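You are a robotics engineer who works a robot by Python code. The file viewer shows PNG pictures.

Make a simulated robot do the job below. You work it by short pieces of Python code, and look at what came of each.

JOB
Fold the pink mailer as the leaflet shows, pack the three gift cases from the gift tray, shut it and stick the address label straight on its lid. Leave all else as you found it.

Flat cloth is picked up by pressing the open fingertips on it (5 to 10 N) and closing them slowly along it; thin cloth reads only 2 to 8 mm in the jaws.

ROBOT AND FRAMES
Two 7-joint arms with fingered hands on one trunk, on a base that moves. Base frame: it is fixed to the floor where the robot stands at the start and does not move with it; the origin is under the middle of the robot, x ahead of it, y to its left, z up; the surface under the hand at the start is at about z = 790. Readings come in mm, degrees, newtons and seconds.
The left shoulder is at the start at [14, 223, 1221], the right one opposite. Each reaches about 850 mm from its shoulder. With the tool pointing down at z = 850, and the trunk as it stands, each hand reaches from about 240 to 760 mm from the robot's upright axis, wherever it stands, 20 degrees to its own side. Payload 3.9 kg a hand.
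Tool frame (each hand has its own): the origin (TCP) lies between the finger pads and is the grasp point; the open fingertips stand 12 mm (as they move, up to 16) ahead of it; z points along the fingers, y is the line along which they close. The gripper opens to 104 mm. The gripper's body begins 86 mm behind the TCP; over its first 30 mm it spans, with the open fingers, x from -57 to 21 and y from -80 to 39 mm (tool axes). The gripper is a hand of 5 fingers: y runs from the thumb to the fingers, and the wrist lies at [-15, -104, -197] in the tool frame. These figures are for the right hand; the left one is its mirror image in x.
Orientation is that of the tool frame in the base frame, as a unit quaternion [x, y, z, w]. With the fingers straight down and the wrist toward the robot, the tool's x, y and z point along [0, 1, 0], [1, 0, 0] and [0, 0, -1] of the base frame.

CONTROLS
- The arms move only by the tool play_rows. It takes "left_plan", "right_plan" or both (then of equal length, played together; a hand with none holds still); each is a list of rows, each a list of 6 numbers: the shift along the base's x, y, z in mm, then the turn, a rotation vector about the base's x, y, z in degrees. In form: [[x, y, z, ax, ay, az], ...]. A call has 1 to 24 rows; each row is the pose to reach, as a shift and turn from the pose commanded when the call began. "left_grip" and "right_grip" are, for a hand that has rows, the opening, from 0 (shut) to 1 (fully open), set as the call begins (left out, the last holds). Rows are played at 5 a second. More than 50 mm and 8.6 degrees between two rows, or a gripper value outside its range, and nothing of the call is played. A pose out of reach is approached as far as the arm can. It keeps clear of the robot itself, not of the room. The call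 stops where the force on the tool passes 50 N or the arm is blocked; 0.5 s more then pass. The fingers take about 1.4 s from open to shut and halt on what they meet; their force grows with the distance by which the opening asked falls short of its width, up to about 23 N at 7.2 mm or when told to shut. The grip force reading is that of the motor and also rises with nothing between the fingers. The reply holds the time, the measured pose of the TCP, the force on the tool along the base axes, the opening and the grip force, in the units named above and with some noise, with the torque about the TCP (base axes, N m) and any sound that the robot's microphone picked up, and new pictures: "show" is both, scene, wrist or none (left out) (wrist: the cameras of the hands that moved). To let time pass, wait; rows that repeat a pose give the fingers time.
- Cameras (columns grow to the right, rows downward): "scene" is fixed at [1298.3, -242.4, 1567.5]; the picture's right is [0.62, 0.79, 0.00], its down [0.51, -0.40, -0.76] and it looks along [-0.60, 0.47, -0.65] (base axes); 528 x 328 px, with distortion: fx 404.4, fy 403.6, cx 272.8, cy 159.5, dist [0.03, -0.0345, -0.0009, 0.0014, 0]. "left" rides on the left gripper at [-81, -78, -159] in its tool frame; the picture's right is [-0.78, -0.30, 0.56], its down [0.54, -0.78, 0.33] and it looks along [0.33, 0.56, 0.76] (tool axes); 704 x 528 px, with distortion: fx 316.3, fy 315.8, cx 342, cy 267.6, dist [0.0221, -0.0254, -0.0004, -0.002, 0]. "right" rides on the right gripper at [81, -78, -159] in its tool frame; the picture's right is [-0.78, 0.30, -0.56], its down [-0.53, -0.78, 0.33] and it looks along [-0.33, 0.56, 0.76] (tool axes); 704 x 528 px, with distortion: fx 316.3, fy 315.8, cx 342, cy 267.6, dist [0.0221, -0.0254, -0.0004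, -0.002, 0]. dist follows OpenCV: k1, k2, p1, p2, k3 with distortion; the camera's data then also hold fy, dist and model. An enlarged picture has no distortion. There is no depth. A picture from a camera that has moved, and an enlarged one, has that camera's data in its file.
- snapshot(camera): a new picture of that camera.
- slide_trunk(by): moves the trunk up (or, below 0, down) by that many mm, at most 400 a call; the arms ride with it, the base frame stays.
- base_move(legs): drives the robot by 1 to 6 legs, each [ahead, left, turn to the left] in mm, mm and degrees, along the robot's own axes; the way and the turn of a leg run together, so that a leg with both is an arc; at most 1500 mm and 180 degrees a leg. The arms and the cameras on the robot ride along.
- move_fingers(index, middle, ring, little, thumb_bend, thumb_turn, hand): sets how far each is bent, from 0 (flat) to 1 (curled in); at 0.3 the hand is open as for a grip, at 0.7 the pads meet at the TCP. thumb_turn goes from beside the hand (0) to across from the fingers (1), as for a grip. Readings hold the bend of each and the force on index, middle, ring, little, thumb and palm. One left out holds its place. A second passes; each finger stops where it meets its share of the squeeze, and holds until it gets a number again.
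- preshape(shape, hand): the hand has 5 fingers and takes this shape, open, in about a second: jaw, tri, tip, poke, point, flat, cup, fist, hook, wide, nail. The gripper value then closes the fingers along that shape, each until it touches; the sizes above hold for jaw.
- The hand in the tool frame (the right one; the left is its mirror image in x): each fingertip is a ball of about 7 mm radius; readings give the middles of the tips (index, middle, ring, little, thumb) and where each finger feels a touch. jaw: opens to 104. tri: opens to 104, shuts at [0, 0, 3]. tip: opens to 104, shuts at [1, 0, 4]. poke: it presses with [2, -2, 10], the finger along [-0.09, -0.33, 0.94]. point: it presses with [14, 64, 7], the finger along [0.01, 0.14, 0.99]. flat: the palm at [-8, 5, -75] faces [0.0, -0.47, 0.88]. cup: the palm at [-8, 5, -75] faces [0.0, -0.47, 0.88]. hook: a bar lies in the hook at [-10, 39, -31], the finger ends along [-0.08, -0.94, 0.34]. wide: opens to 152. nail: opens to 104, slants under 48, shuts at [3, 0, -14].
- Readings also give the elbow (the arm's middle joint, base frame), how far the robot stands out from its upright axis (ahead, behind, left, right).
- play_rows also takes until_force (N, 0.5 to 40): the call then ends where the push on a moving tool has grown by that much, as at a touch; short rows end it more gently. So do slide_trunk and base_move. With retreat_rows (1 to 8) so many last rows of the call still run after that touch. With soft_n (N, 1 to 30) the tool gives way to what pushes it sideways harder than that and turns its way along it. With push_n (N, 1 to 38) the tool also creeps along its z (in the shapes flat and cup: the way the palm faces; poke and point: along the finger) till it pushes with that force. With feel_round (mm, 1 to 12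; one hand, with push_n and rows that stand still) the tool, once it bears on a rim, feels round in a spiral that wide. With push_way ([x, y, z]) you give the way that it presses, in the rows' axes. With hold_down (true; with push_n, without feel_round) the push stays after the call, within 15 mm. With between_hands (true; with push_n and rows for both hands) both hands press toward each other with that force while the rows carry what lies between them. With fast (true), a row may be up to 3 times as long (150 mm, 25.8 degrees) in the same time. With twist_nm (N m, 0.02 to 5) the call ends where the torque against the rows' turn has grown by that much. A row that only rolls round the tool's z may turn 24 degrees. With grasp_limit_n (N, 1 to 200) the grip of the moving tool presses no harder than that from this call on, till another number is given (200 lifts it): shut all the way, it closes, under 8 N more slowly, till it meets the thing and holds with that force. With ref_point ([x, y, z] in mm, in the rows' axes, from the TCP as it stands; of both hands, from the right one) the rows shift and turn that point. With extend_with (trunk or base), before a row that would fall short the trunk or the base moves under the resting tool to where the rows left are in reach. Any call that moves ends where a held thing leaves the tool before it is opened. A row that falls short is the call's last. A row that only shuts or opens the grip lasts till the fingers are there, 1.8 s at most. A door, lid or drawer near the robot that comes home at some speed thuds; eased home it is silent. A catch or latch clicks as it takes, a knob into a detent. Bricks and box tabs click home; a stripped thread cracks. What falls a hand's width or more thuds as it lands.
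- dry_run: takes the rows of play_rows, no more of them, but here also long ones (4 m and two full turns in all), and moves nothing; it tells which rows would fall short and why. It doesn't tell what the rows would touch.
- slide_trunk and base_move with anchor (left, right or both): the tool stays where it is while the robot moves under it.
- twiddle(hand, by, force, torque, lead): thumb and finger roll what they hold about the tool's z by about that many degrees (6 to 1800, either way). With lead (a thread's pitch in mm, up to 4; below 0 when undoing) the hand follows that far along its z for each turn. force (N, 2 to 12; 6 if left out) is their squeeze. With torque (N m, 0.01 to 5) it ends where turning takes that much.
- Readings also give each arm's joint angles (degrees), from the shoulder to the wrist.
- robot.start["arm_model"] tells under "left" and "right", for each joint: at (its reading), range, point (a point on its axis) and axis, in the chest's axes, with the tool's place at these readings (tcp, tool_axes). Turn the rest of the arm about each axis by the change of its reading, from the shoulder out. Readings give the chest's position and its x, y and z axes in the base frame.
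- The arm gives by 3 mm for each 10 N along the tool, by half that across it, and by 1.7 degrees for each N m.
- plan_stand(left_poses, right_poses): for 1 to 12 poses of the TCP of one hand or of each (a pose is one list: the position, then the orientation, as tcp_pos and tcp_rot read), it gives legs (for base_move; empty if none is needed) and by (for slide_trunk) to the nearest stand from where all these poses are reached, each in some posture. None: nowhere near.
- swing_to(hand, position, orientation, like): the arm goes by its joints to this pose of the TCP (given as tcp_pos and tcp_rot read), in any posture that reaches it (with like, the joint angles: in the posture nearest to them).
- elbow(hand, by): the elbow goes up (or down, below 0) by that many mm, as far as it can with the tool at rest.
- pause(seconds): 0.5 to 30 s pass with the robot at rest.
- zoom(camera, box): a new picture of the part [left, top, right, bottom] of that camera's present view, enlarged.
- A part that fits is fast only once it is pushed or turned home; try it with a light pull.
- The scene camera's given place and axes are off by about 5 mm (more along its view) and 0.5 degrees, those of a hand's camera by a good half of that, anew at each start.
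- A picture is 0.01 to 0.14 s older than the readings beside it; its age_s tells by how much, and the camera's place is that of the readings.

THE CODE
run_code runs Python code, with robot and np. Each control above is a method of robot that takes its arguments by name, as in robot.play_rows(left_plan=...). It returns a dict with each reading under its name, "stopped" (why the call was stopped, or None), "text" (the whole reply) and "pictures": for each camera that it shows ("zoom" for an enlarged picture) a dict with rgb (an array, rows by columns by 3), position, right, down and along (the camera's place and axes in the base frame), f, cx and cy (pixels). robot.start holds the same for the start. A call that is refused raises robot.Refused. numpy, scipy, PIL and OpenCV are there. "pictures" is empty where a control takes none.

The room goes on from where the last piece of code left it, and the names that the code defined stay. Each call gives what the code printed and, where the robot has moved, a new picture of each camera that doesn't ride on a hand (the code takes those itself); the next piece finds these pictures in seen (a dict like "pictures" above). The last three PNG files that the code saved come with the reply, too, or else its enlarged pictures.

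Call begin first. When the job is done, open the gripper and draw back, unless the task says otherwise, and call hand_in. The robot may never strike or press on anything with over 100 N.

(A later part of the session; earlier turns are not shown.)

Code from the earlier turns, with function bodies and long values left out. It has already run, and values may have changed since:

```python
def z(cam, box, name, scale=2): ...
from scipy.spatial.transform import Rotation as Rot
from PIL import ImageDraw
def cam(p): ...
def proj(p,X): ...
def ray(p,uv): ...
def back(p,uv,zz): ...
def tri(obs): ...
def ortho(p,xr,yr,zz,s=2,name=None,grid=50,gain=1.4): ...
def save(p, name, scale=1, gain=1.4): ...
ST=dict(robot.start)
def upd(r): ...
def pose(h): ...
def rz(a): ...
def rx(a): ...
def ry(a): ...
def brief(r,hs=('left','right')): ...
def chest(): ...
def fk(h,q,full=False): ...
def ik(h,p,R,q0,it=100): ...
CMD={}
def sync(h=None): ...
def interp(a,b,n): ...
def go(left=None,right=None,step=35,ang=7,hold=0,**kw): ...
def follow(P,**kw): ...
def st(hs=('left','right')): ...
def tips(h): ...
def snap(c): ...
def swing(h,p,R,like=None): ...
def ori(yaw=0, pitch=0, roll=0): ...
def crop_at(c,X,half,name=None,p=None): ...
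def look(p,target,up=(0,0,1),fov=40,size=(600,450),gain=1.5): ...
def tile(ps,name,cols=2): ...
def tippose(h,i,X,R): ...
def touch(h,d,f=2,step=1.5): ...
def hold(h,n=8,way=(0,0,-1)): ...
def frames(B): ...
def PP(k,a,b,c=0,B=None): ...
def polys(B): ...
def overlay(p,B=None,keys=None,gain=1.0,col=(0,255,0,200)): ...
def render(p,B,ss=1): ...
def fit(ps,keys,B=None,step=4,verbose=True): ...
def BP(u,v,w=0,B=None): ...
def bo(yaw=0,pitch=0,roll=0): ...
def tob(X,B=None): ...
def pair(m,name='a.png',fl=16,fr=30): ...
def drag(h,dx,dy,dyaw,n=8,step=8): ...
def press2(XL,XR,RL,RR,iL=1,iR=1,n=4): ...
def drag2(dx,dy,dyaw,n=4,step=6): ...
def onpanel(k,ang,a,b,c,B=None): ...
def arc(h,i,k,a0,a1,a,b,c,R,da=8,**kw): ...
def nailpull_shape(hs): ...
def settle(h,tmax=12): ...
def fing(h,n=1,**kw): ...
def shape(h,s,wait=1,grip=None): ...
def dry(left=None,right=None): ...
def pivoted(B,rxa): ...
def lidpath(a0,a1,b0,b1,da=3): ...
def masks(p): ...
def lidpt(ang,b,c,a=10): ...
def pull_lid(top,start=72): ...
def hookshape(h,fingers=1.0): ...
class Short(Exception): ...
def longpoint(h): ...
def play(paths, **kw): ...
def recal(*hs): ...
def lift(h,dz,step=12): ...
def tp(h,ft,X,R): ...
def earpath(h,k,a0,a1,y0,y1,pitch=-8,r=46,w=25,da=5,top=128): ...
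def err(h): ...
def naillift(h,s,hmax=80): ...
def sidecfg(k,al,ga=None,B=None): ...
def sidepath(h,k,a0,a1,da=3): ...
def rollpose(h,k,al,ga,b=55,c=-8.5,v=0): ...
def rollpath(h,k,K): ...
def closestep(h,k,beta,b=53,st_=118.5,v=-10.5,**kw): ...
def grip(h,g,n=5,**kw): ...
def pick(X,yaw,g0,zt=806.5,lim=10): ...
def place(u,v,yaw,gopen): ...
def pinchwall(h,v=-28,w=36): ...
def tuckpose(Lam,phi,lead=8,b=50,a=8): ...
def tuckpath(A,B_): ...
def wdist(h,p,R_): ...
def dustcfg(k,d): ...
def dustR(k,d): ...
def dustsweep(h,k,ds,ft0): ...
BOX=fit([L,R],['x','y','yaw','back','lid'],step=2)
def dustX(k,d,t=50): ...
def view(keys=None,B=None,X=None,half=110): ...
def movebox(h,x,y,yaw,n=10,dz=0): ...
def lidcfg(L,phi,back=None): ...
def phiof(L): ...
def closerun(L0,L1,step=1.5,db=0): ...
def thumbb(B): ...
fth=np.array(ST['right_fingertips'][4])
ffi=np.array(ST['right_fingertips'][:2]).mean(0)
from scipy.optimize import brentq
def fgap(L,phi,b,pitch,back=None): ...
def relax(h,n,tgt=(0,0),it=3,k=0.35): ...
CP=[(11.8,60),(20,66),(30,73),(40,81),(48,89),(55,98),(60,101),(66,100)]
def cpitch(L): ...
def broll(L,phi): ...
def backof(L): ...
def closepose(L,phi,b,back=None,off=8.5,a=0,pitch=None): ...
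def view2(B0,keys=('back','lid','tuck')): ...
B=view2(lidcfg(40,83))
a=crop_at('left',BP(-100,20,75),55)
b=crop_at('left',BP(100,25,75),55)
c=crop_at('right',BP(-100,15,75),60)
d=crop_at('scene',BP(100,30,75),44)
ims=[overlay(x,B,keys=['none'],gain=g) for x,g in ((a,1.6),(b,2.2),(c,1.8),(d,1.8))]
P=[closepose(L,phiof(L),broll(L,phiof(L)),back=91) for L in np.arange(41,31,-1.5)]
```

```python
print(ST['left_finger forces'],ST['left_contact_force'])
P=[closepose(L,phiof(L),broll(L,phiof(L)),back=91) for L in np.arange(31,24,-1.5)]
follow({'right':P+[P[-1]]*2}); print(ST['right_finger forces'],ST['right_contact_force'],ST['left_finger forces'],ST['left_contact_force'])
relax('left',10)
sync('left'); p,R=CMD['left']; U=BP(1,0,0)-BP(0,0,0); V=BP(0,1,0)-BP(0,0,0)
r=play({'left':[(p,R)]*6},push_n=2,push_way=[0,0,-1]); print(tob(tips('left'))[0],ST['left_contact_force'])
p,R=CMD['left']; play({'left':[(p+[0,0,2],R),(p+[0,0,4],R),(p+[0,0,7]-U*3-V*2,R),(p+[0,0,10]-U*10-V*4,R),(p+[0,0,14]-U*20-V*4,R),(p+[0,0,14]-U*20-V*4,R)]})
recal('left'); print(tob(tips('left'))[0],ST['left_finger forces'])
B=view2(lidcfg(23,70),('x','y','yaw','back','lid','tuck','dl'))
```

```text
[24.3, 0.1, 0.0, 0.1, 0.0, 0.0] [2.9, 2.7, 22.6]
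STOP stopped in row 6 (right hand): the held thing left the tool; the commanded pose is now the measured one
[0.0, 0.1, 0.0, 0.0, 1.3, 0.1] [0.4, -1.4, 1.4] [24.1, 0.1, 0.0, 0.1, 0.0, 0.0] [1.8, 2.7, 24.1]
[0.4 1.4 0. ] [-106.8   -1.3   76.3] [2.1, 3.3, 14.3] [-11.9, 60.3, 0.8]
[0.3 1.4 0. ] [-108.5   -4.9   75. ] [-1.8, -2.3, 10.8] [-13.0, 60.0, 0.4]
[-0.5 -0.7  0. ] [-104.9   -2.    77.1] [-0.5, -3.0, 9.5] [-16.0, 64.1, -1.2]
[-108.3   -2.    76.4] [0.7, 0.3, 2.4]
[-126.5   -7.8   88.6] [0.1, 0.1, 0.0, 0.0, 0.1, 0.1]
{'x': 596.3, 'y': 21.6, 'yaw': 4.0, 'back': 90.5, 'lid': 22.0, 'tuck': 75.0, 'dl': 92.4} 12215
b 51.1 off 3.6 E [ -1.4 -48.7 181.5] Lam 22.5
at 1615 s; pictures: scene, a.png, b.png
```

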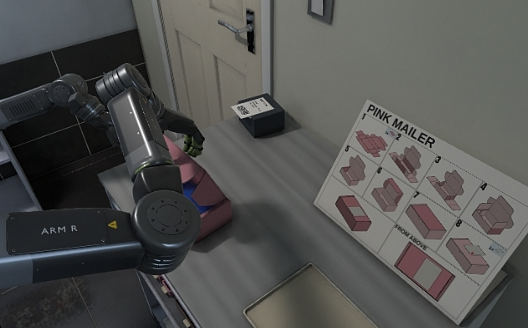

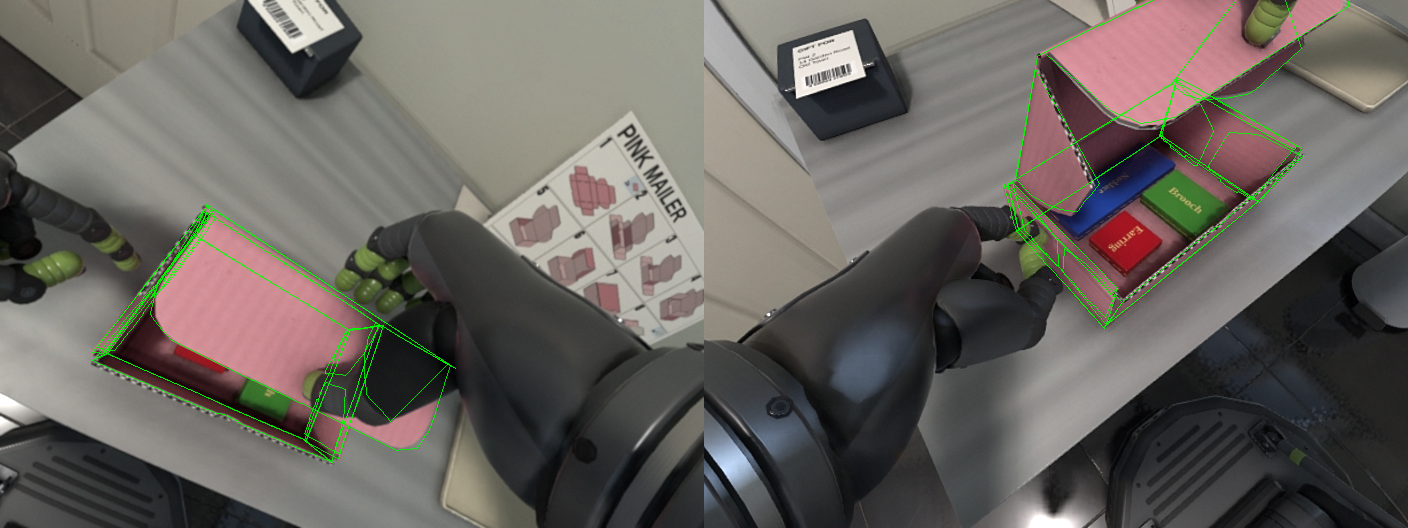

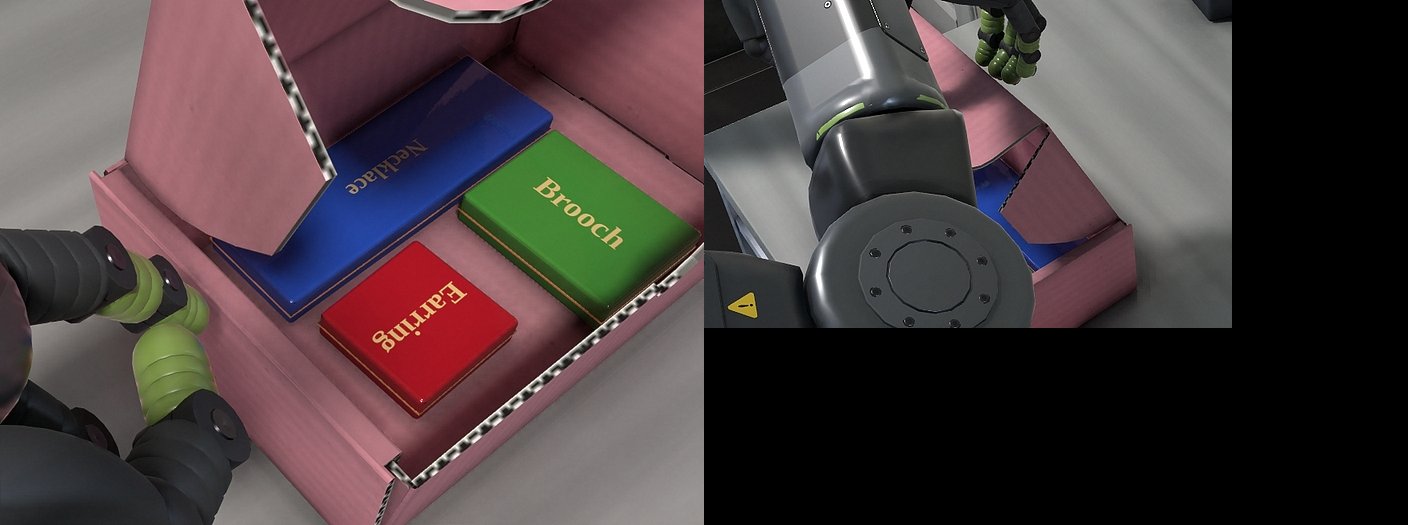

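```python
BOX.update(x=596.8,y=22.1,yaw=4.2)
CP=[(11.8,60),(20,66),(30,72),(40,78),(45,81),(50,89),(55,98),(60,101),(66,100)]; CPa=np.array(CP,float)
def closestep(L0,L1,fmax=5.5,dL=3):
    L=L0
    while L<L1-1e-6:
        L2=min(L+dL,L1); P=[closepose(q,phiof(q),broll(q,phiof(q)),back=backof(q)) for q in np.linspace(L,L2,4)[1:]]
        r=play({'right':P+[P[-1]]}); L=L2
        print(round(L),tob(tips('right'))[4],ST['right_finger forces'][:5],ST['right_contact_force'],ST['left_finger forces'][0],r['stopped'] or '')
        if sum(ST['right_finger forces'])>fmax+3 or ST['right_contact_force'][2]>fmax: print('guard'); break
    return L
Lc=closestep(25,44)
B=view2(lidcfg(Lc-2,80),('x','y','yaw','back','lid','tuck'))
```

```text
28 [ -0.7 -38.5 186.2] [0.1, 0.1, 0.1, 0.0, 1.5] [0.6, 0.6, 1.5] 0.0 
31 [  0.9 -43.4 178.6] [0.0, 0.0, 0.0, 0.0, 1.7] [-0.4, -0.6, 2.7] 0.0 
34 [ -0.4 -49.8 170.5] [0.2, 0.6, 0.1, 0.0, 1.2] [1.2, 0.1, 1.9] 0.1 
37 [  0.2 -54.2 163.1] [0.1, 0.5, 0.0, 0.0, 2.0] [-0.7, 0.0, 2.2] 0.0 
40 [ -0.3 -58.9 155.8] [0.3, 1.2, 0.0, 0.0, 2.0] [0.3, -0.6, 2.3] 0.0 
43 [ -1.2 -62.4 147.5] [0.7, 0.6, 0.0, 0.0, 2.1] [0.6, -0.5, 2.1] 0.0 
44 [ -0.9 -63.6 144.5] [1.0, 0.7, 0.0, 0.1, 2.1] [0.3, 0.5, 2.4] 0.1 
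{'x': 595.5, 'y': 20.0, 'yaw': 4.1, 'back': 91.1, 'lid': 38.4, 'tuck': 86.0} 10222
b 50.9 off 4.9 E [ -1.6 -72.3 132.3] Lam 39.5
at 1623 s; pictures: scene, a.png, b.png
```

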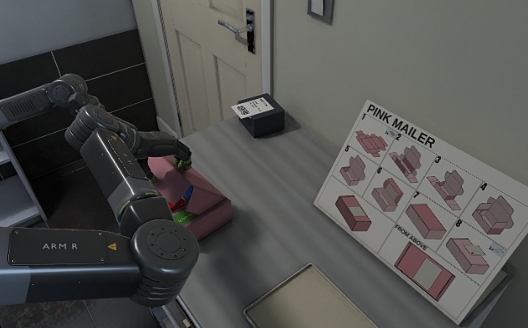

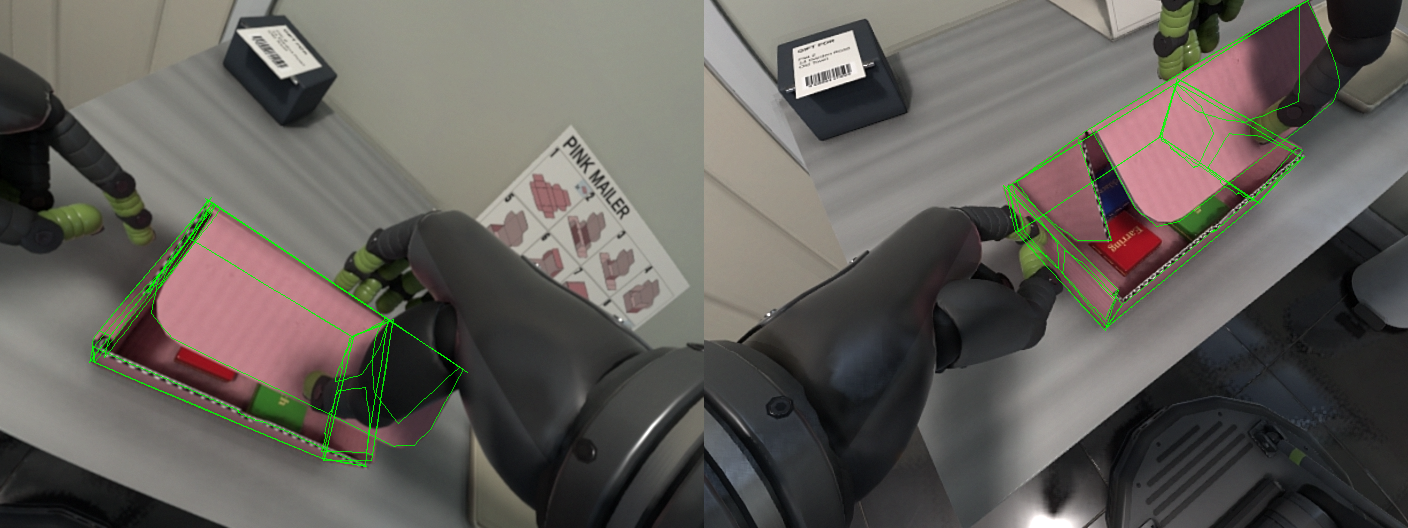

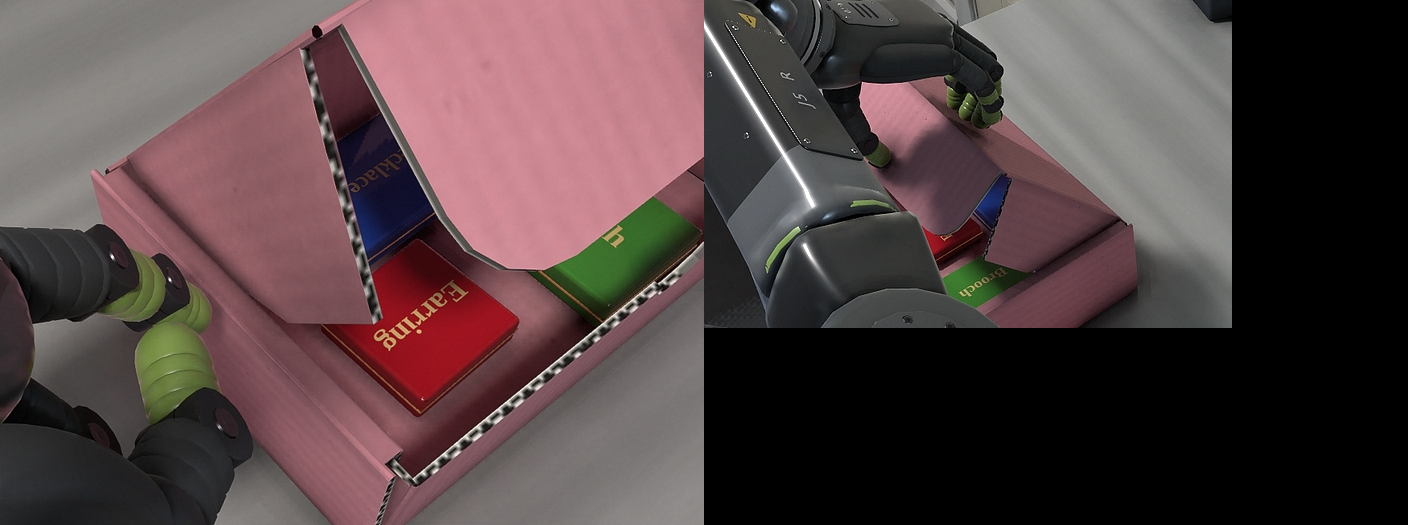

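```python
def rotabout(T,X,ang):
    U=BP(1,0,0)-BP(0,0,0); Q=Rot.from_rotvec(U*np.radians(ang)); return (X+Q.apply(T[0]-X),Q*T[1])
try: Rot
except NameError:
    from scipy.spatial.transform import Rotation as Rot
H=BP(0,66,69)
for k in range(2):
    T=CMD['right']; P=[rotabout(T,H,a) for a in (1.2,2.4,3.5,3.5)]
    r=play({'right':P}); print(tob(tips('right'))[[1,4]].ravel(),ST['right_finger forces'][:5],ST['right_contact_force'])
    if ST['right_contact_force'][2]>5.5: break
B=view2(dict(B,lid=45),('x','y','yaw','back','lid','tuck'))
e=crop_at('left',BP(-30,-70,75),130); f=crop_at('right',BP(-30,-70,75),150)
tile([overlay(x,B,keys=['front','tuck','pl'],gain=1.5,col=(0,255,0,120)) for x in (e,f)],'c.png')
```

```text
[  9.4  -1.5 147.9  -2.  -68.  137.1] [0.8, 0.9, 0.0, 0.0, 1.8] [-0.9, -0.2, 1.5]
[  9.2  -6.3 142.4  -2.3 -72.  127.5] [0.6, 0.8, 0.0, 0.0, 2.2] [-1.1, -1.4, 1.9]
{'x': 597.0, 'y': 19.5, 'yaw': 4.2, 'back': 90.3, 'lid': 46.5, 'tuck': 85.6} 10219
b 51.2 off 4.5 E [  0.  -79.2 114.8] Lam 46.80000000000001
at 1625 s; pictures: scene, a.png, b.png, c.png
```

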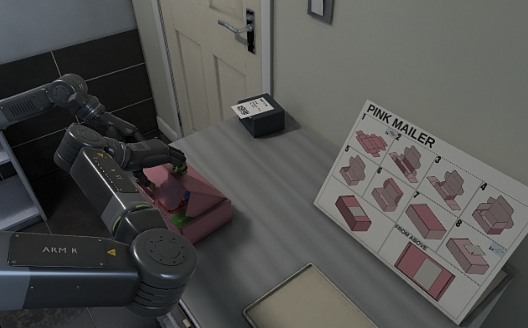

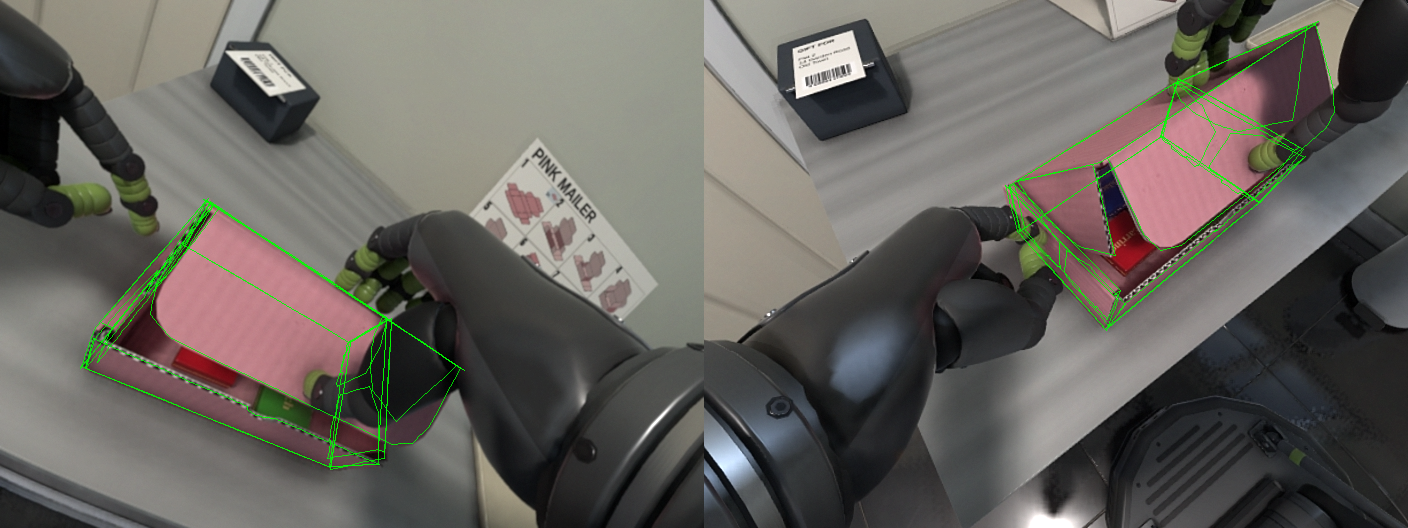

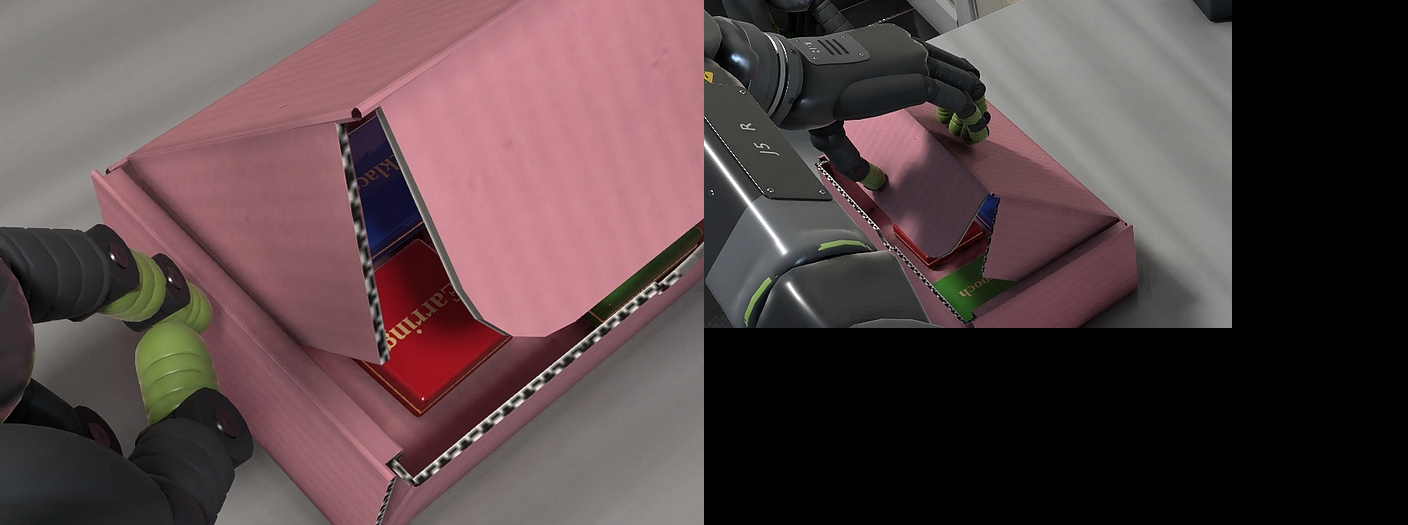

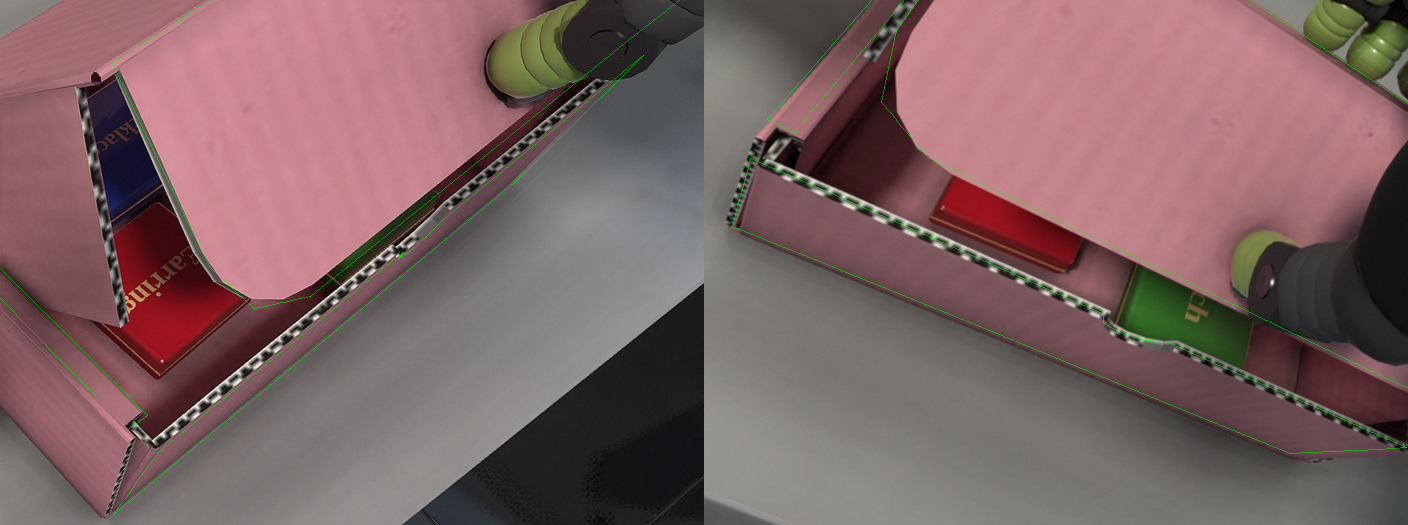

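```python
BOX.update(x=596.8,y=20.3,yaw=4.2,back=90.3,lid=46.5,tuck=86)
RL=bo(-20,-9,-30); fl=np.array(ST['left_fingertips'][0])
go(left=tp('left',fl,BP(-118,0,86),RL),step=5,hold=1); recal('left')
go(left=tp('left',fl,BP(-108,0,83),RL),step=3,hold=2); print(tob(tips('left'))[0],ST['left_finger forces'])
a=crop_at('left',BP(-105,0,70),100)
for uv in [(541,467)]: pass
I=overlay(a,BOX,keys=['pl','dl'],gain=1.5,col=(0,255,0,110)); D=ImageDraw.Draw(I)
X=tips('left')[0]; 
for Y,c in ((X,'red'),(np.r_[X[:2],BOX['z']+72],'blue')):
    u,v=proj(a,Y)[0]; D.ellipse([u-2,v-2,u+2,v+2],fill=c)
I.resize((1408,1056)).save('a.png')
```

```text
[-109.4   -0.7   82.5] [0.1, 0.0, 0.0, 0.1, 0.1, 0.0]
at 1629 s; pictures: scene, a.png
```

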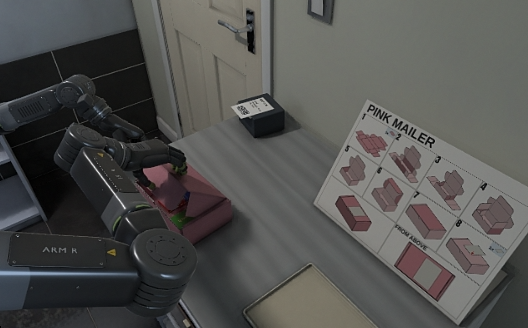

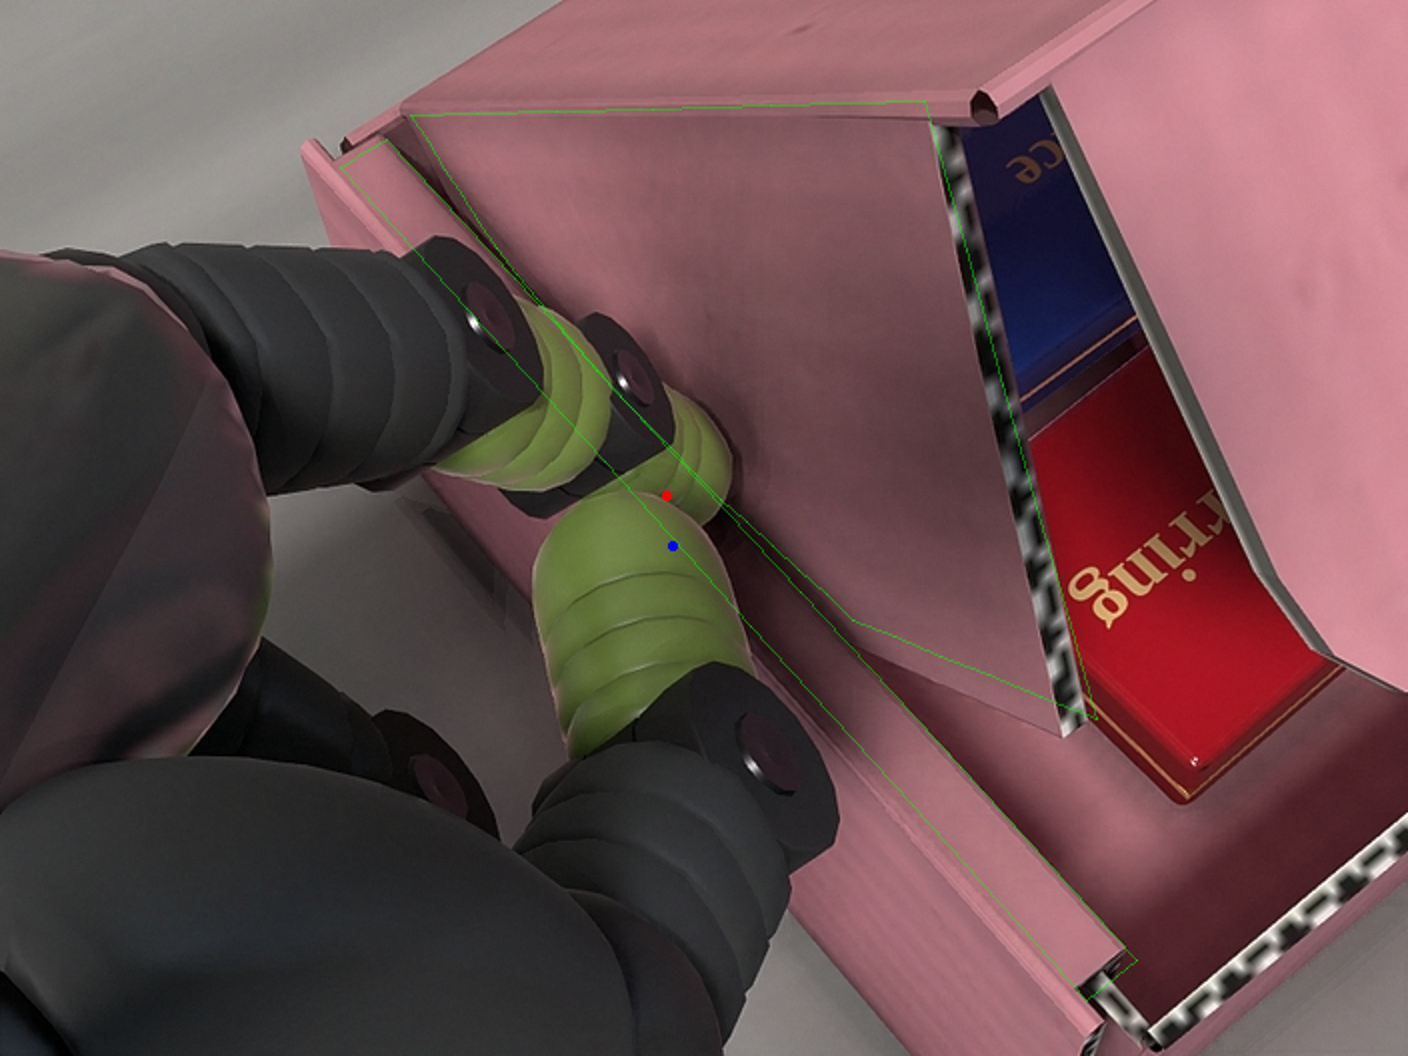

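```python
go(left=tp('left',fl,BP(-106.5,0,82),RL),step=3,hold=2)
touch('left',[0,0,-10],f=3,step=1); print(tob(tips('left'))[0],ST['left_contact_force'])
p,R=CMD['left']
r=play({'left':[(p-V*min(3,0.5*i),R) for i in range(10)]},push_n=22,push_way=[0,0,-1],hold_down=True); print(tob(tips('left'))[0],ST['left_contact_force'],ST['left_finger forces'],ST['left_fingertips'][0])
relax('left',22,tgt=(0,1))
print(tob(tips('right'))[[0,1,4]].ravel(),ST['right_finger forces'],ST['right_opening'],ST['right_bend'])
```

```text
[-104.6    0.4   76.5] [0.6, -0.7, 0.6]
[-105.2    0.2   77.5] [-2.6, -4.7, 22.8] [22.5, 0.0, 0.0, 0.0, 0.1, 0.0] [-14.9, 64.6, -1.0]
[-1.1 -2.2  0. ] [-105.8   -0.8   77.5] [0.4, -2.0, 22.4] [-13.8, 65.5, -2.1]
[ 0.  -1.2  0. ] [-107.5   -1.9   77.4] [0.8, 2.6, 21.6] [-13.8, 63.7, -1.1]
[0.7 0.3 0. ] [-104.9   -0.1   76.3] [1.4, 4.8, 21.4] [-13.8, 63.2, 0.6]
[ -4.4  -7.9 144.7  13.6  -7.6 146.2   1.7 -72.2 130.6] [0.3, 0.2, 0.1, 0.1, 2.0, 0.0] 52.2 [0.5, 0.5, 0.5, 0.5, 0.5, 1.0]
at 1641 s; pictures: scene
```

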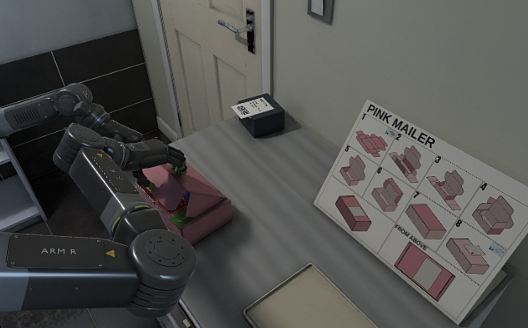

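```python
from scipy.optimize import fsolve
def link(Xv,Xw,b,Hv,off=6.3):
    def f(q):
        L,ph=np.radians(q); th=L+ph
        return [Hv-131*np.sin(L)-b*np.sin(th)+off*np.cos(th)-Xv, 69+131*np.cos(L)+b*np.cos(th)+off*np.sin(th)-Xw]
    return fsolve(f,[50,92])
def fingoff(Xv,Xw,pitch,L,Hv):
    R_=bo(0,pitch); d=tob(BP(0,0,0)+R_.apply(ffi-fth)).ravel(); F=np.array([Xv+d[1]-Hv,Xw+d[2]-69]); l=np.radians(L)
    return F@[np.cos(l),np.sin(l)], F@[-np.sin(l),np.cos(l)]
recal_=None
Xt=tob(tips('right'))[4]; L0,ph0=link(Xt[1],Xt[2],51,67); st()
F=tob(tips('right'))[:2].mean(0)[1:]-[67,69]; l=np.radians(L0); print(L0,ph0,'finger off',F@[np.cos(l),np.sin(l)],'s',F@[-np.sin(l),np.cos(l)])
FOFF=F@[np.cos(l),np.sin(l)]
def tuckin(Xv,Xw,Hv,b=50,g=0):
    L,ph=link(Xv,Xw,b,Hv); pit=brentq(lambda q:fingoff(Xv,Xw,q,L,Hv)[0]-FOFF-g,-10,70)
    return tp('right',fth,BP(0,Xv,Xw),bo(0,pit)),(round(L,1),round(ph,1),round(pit,1),round(fingoff(Xv,Xw,pit,L,Hv)[1]))
WP=[(-71,126,67),(-69.5,121,67.5),(-68.5,116,68),(-68,111,68.5),(-67.5,106,69),(-67.5,101,69.5),(-67.5,96,70)]
for w in WP: print(w,tuckin(*w)[1])
print(dry(right=[tuckin(*w)[0] for w in WP]+[tuckin(-68,80,70)[0]]))
```

```text
left: p=[463.3 -45.3 866.3] ypr=[-15.7  -4.6 -31. ] F=[ 1.4  4.8 21.4] op=96.0 ff=[22.0, 0.0, 0.0, 0.0, 0.0, 0.1] q=[ 12  39 -20 112  58 -66  26] elb=[ 187 -360  971]
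right: p=[601.3 -19.7 932.7] ypr=[ 4.1 13.9 -0.1] F=[-0.7 -1.2  2.3] op=52.2 ff=[0.3, 0.2, 0.1, 0.1, 2.0, 0.0] q=[ 61  20 -84 117  12 -95  83] elb=[ 926 -163 1062]
47.05639172216803 82.53046906599538 finger off 5.058485366922463 s 106.83295668240584
(-71, 126, 67) (np.float64(48.2), np.float64(85.9), 12.8, 102)
(-69.5, 121, 67.5) (np.float64(49.3), np.float64(89.5), 14.6, 99)
(-68.5, 116, 68) (np.float64(50.6), np.float64(92.2), 16.4, 97)
(-68, 111, 68.5) (np.float64(52.3), np.float64(94.2), 18.2, 96)
(-67.5, 106, 69) (np.float64(54.0), np.float64(95.9), 20.0, 94)
(-67.5, 101, 69.5) (np.float64(55.9), np.float64(96.8), 21.9, 93)
(-67.5, 96, 70) (np.float64(57.8), np.float64(97.5), 23.8, 93)
every row is in reach
right fingertips at the last pose, as now bent (base frame): [[592.0, 11.0, 904.0], [610.0, 11.0, 904.0], [625.0, 11.0, 907.0], [640.0, 9.0, 919.0], [602.0, -47.0, 871.0]]
None
at 1641 s; pictures: scene
```

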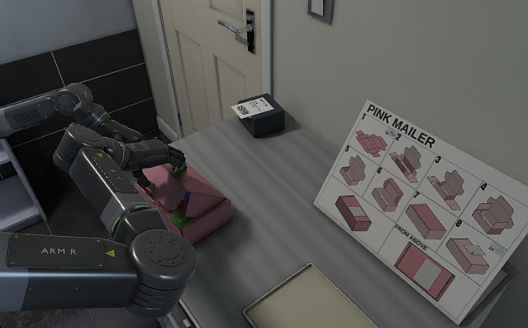

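```python
def runwp(WP,fmax=7):
    for w in WP:
        T,info=tuckin(*w); r=go(right=T,step=2,ang=1,hold=1)
        print(w,tob(tips('right'))[4],ST['right_finger forces'][:5],ST['right_contact_force'],'L',ST['left_finger forces'][0],ST['left_contact_force'],r['stopped'] or '')
        if sum(ST['right_finger forces'])>fmax+3 or ST['right_contact_force'][2]>fmax: print('guard'); break
runwp(WP)
def view3(B0,keys=('y','back','lid','tuck')):
    ps=snap('scene'); pr=snap('right'); pl=snap('left')
    B=fit([ps,pr,pl],list(keys),B=B0,step=3)
    e=crop_at('left',BP(-30,-60,80),130); f=crop_at('right',BP(-30,-60,80),150); q=crop_at('scene',BP(0,-30,80),60)
    ims=[overlay(x,B,keys=['none'],gain=1.5) for x in (e,f,q)]+[overlay(pl,B,gain=1.4)]; ims[2]=ims[2].resize((704,437))
    tile(ims,'a.png'); thumbb(B); return B
B=view3(lidcfg(58,97,87))
```

```text
(-71, 126, 67) [  1.  -71.1 125.4] [0.6, 0.8, 0.0, 0.1, 1.6] [-1.9, -2.0, 2.0] L 23.1 [1.1, 3.9, 21.6] 
(-69.5, 121, 67.5) [  1.9 -69.5 122.4] [0.5, 0.9, 0.0, 0.0, 2.6] [-0.9, -1.0, 2.6] L 23.0 [1.2, 4.3, 22.1] 
(-68.5, 116, 68) [ -0.5 -68.8 117.8] [0.5, 0.5, 0.1, 0.1, 2.6] [0.6, -2.0, 1.7] L 22.3 [1.0, 3.5, 22.6] 
(-68, 111, 68.5) [  0.3 -69.9 110.2] [0.9, 0.7, 0.1, 0.1, 2.9] [-0.2, -3.2, 2.2] L 22.9 [1.5, 3.7, 22.5] 
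(-67.5, 106, 69) [  1.5 -69.2 107.4] [0.3, 0.2, 0.1, 0.0, 2.6] [-0.4, -3.0, 2.7] L 23.0 [1.7, 3.9, 22.5] 
(-67.5, 101, 69.5) [  1.1 -67.1 102.2] [0.4, 0.5, 0.0, 0.0, 2.6] [-0.1, -2.4, 1.8] L 23.0 [1.2, 3.9, 22.7] 
(-67.5, 96, 70) [  1.2 -67.3  96.5] [0.1, 0.0, 0.1, 0.0, 2.8] [-0.6, -2.8, 1.7] L 23.2 [1.6, 3.8, 23.3] 
{'y': 19.1, 'back': 88.6, 'lid': 59.4, 'tuck': 101.6} 9180
b 47.7 off 7.9 E [ -0.1 -66.   77.5] Lam 58.0
at 1650 s; pictures: scene, a.png
```

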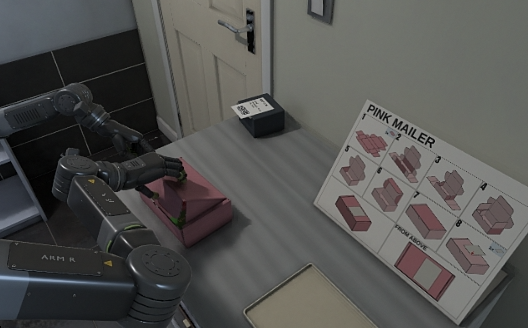

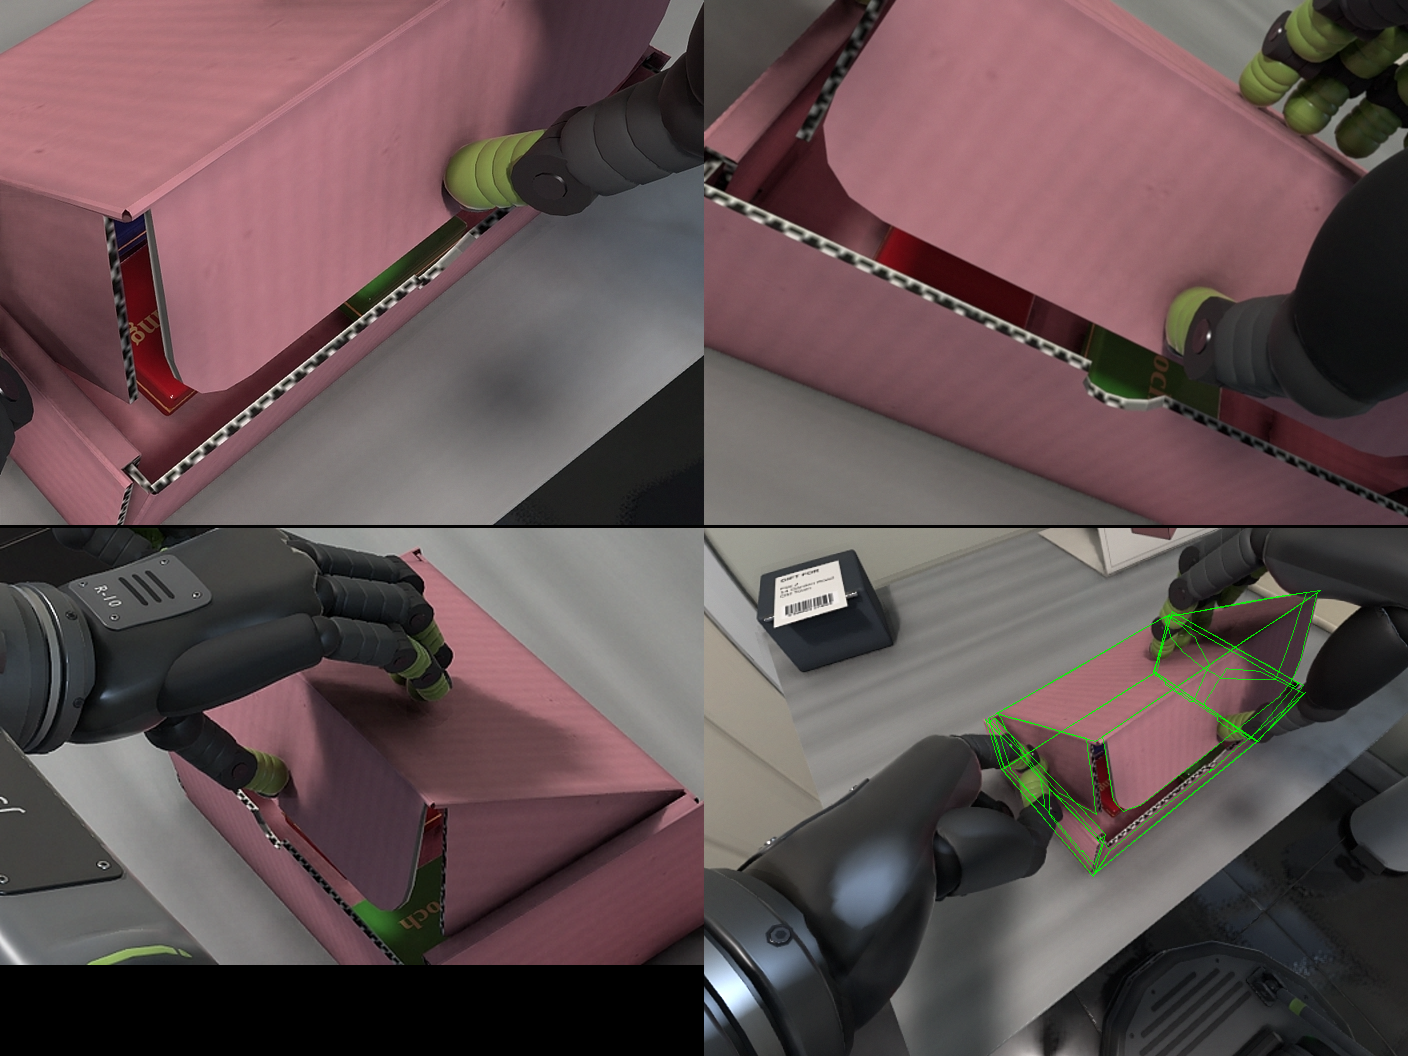

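```python
runwp([(-68.5,91,69,48),(-69.5,86,69,48),(-70.5,82,69,48),(-71,79,69,47.5)],fmax=5)
B=view3(dict(B,lid=66))
```

```text
(-68.5, 91, 69, 48) [  0.5 -68.1  92.4] [0.9, 0.8, 0.0, 0.0, 2.0] [0.1, -0.5, 1.8] L 22.9 [0.4, 5.3, 21.6] 
(-69.5, 86, 69, 48) [  0.7 -69.9  85.5] [1.9, 1.4, 0.0, 0.1, 1.9] [-0.1, -0.2, 2.2] L 23.5 [0.9, 4.0, 21.4] 
(-70.5, 82, 69, 48) [ -1.1 -70.8  83.4] [0.9, 1.2, 0.1, 0.0, 2.4] [0.9, -1.1, 2.3] L 23.6 [1.5, 2.9, 20.7] 
(-71, 79, 69, 47.5) [ -1.  -69.7  80. ] [1.7, 1.2, 0.1, 0.0, 2.4] [-0.5, -2.2, 2.8] L 23.7 [0.5, 3.1, 22.0] 
{'y': 20.1, 'back': 89.4, 'lid': 66.0, 'tuck': 100.0} 8910
b 46.8 off 6.9 E [ -0.  -67.7  60.6] Lam 65.4
at 1654 s; pictures: scene, a.png
```

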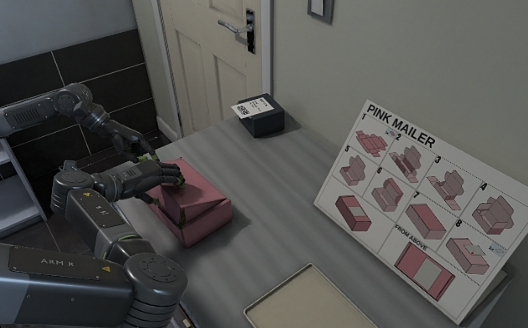

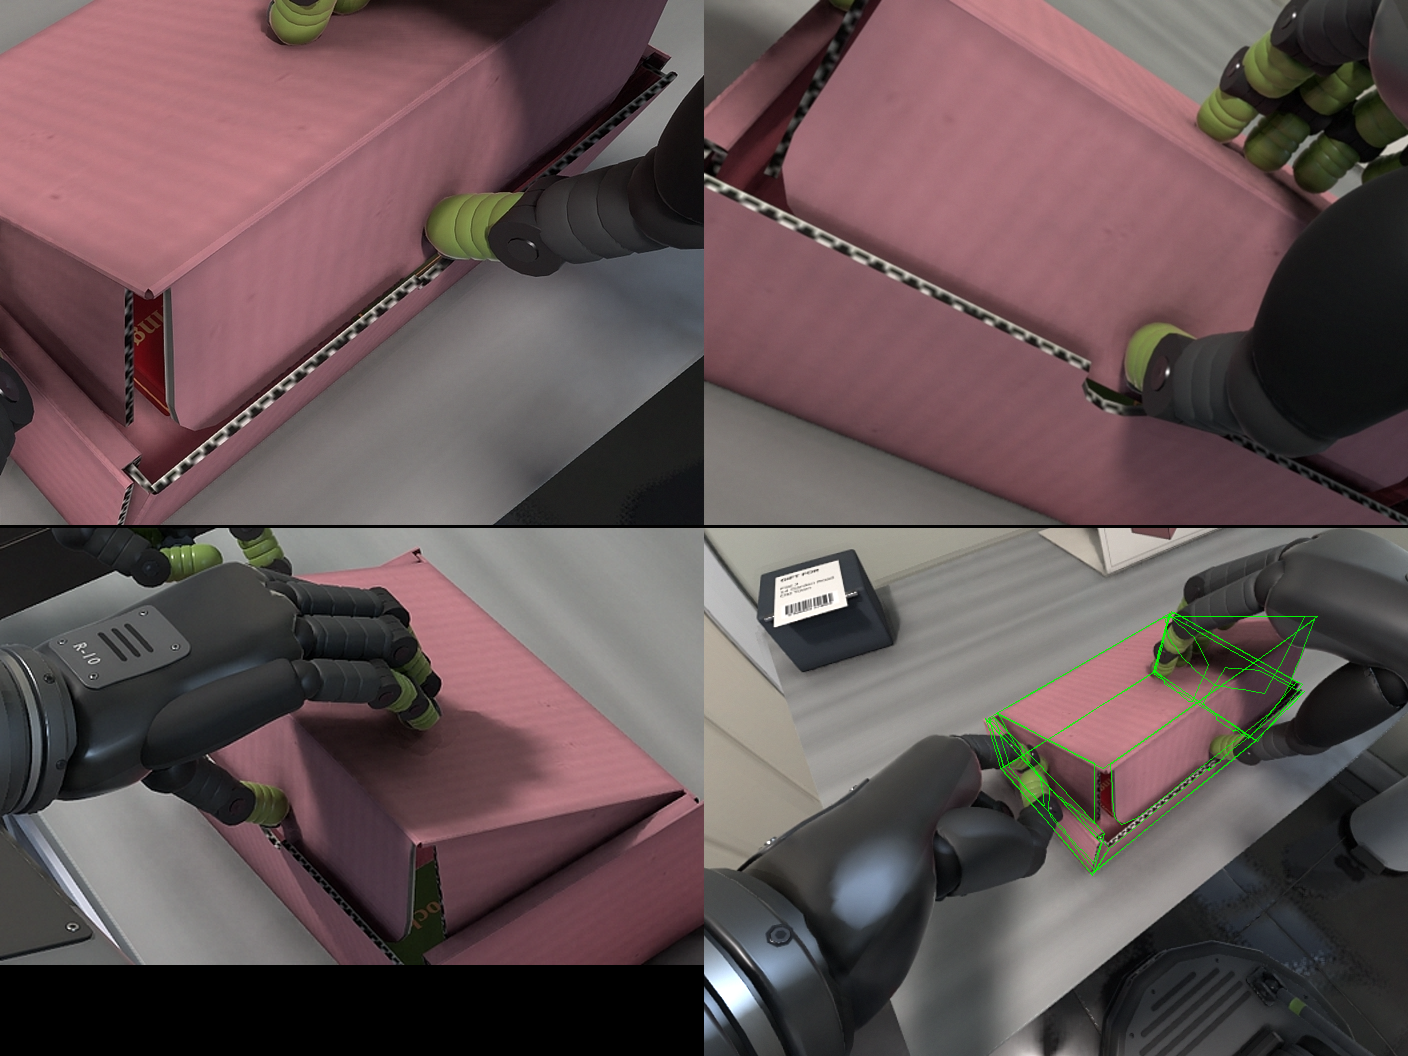

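```python
H=BP(0,68,69); F0_=tips('right')[:2].mean(0); sync('right')
Fc=CMD['right'][0]+CMD['right'][1].apply(ffi); st()
pit0=31
def arcpt(dL): 
    Q=Rot.from_rotvec(U*np.radians(dL)); return H+Q.apply(Fc-H)
R0c=CMD['right'][1]
def lidpress(dL,dp): return tp('right',ffi,arcpt(dL),Rot.from_rotvec(U*np.radians(dp))*R0c)
def runpress(steps,fmax=8):
    for dL,dp in steps:
        r=go(right=lidpress(dL,dp),step=2.5,ang=2,hold=1)
        print(dL,dp,tob(tips('right'))[[1,4],1:].ravel(),ST['right_finger forces'][:5],ST['right_contact_force'],'L',ST['left_finger forces'][0],r['stopped'] or '')
        if ST['right_contact_force'][2]>fmax: print('guard'); break
runpress([(1,-6),(2.5,-13),(5,-20),(8,-26)])
B=view3(dict(B,lid=74,tuck=95))
```

```text
left: p=[463.1 -45.6 866.4] ypr=[-15.8  -4.7 -31. ] F=[ 0.5  3.1 22. ] op=0.0 ff=[23.7, 0.0, 0.0, 0.1, 0.0, 0.0] q=[ 12  39 -20 112  58 -66  26] elb=[ 189 -361  971]
right: p=[599.2 -21.1 890.5] ypr=[ 4.1 28.4  0.1] F=[-0.5 -2.2  2.8] op=51.6 ff=[1.7, 1.2, 0.1, 0.0, 2.4, 0.1] q=[ 54  20 -95 115 -14 -92  92] elb=[ 927 -187 1028]
1 -6 [ -9.7 110.6 -71.4  85.8] [1.4, 1.7, 0.0, 0.1, 0.0] [-0.1, 1.8, 2.8] L 23.2 
2.5 -13 [-13.4 107.7 -79.3  90.7] [0.2, 3.5, 0.1, 0.0, 0.0] [-1.7, 2.3, 3.2] L 25.1 
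5 -20 [-14.2 105.  -81.8  96.1] [0.0, 3.8, 0.0, 0.1, 0.0] [-2.6, 2.6, 3.8] L 24.4 
8 -26 [-18.1  98.3 -83.8  96.7] [0.1, 3.9, 0.1, 0.0, 0.0] [1.0, 2.5, 3.8] L 27.1 
{'y': 19.9, 'back': 89.9, 'lid': 76.0, 'tuck': 94.8} 10810
b 8.0 off 22.8 E [ -0.  -70.5  36.8] Lam 75.9
at 1660 s; pictures: scene, a.png
```

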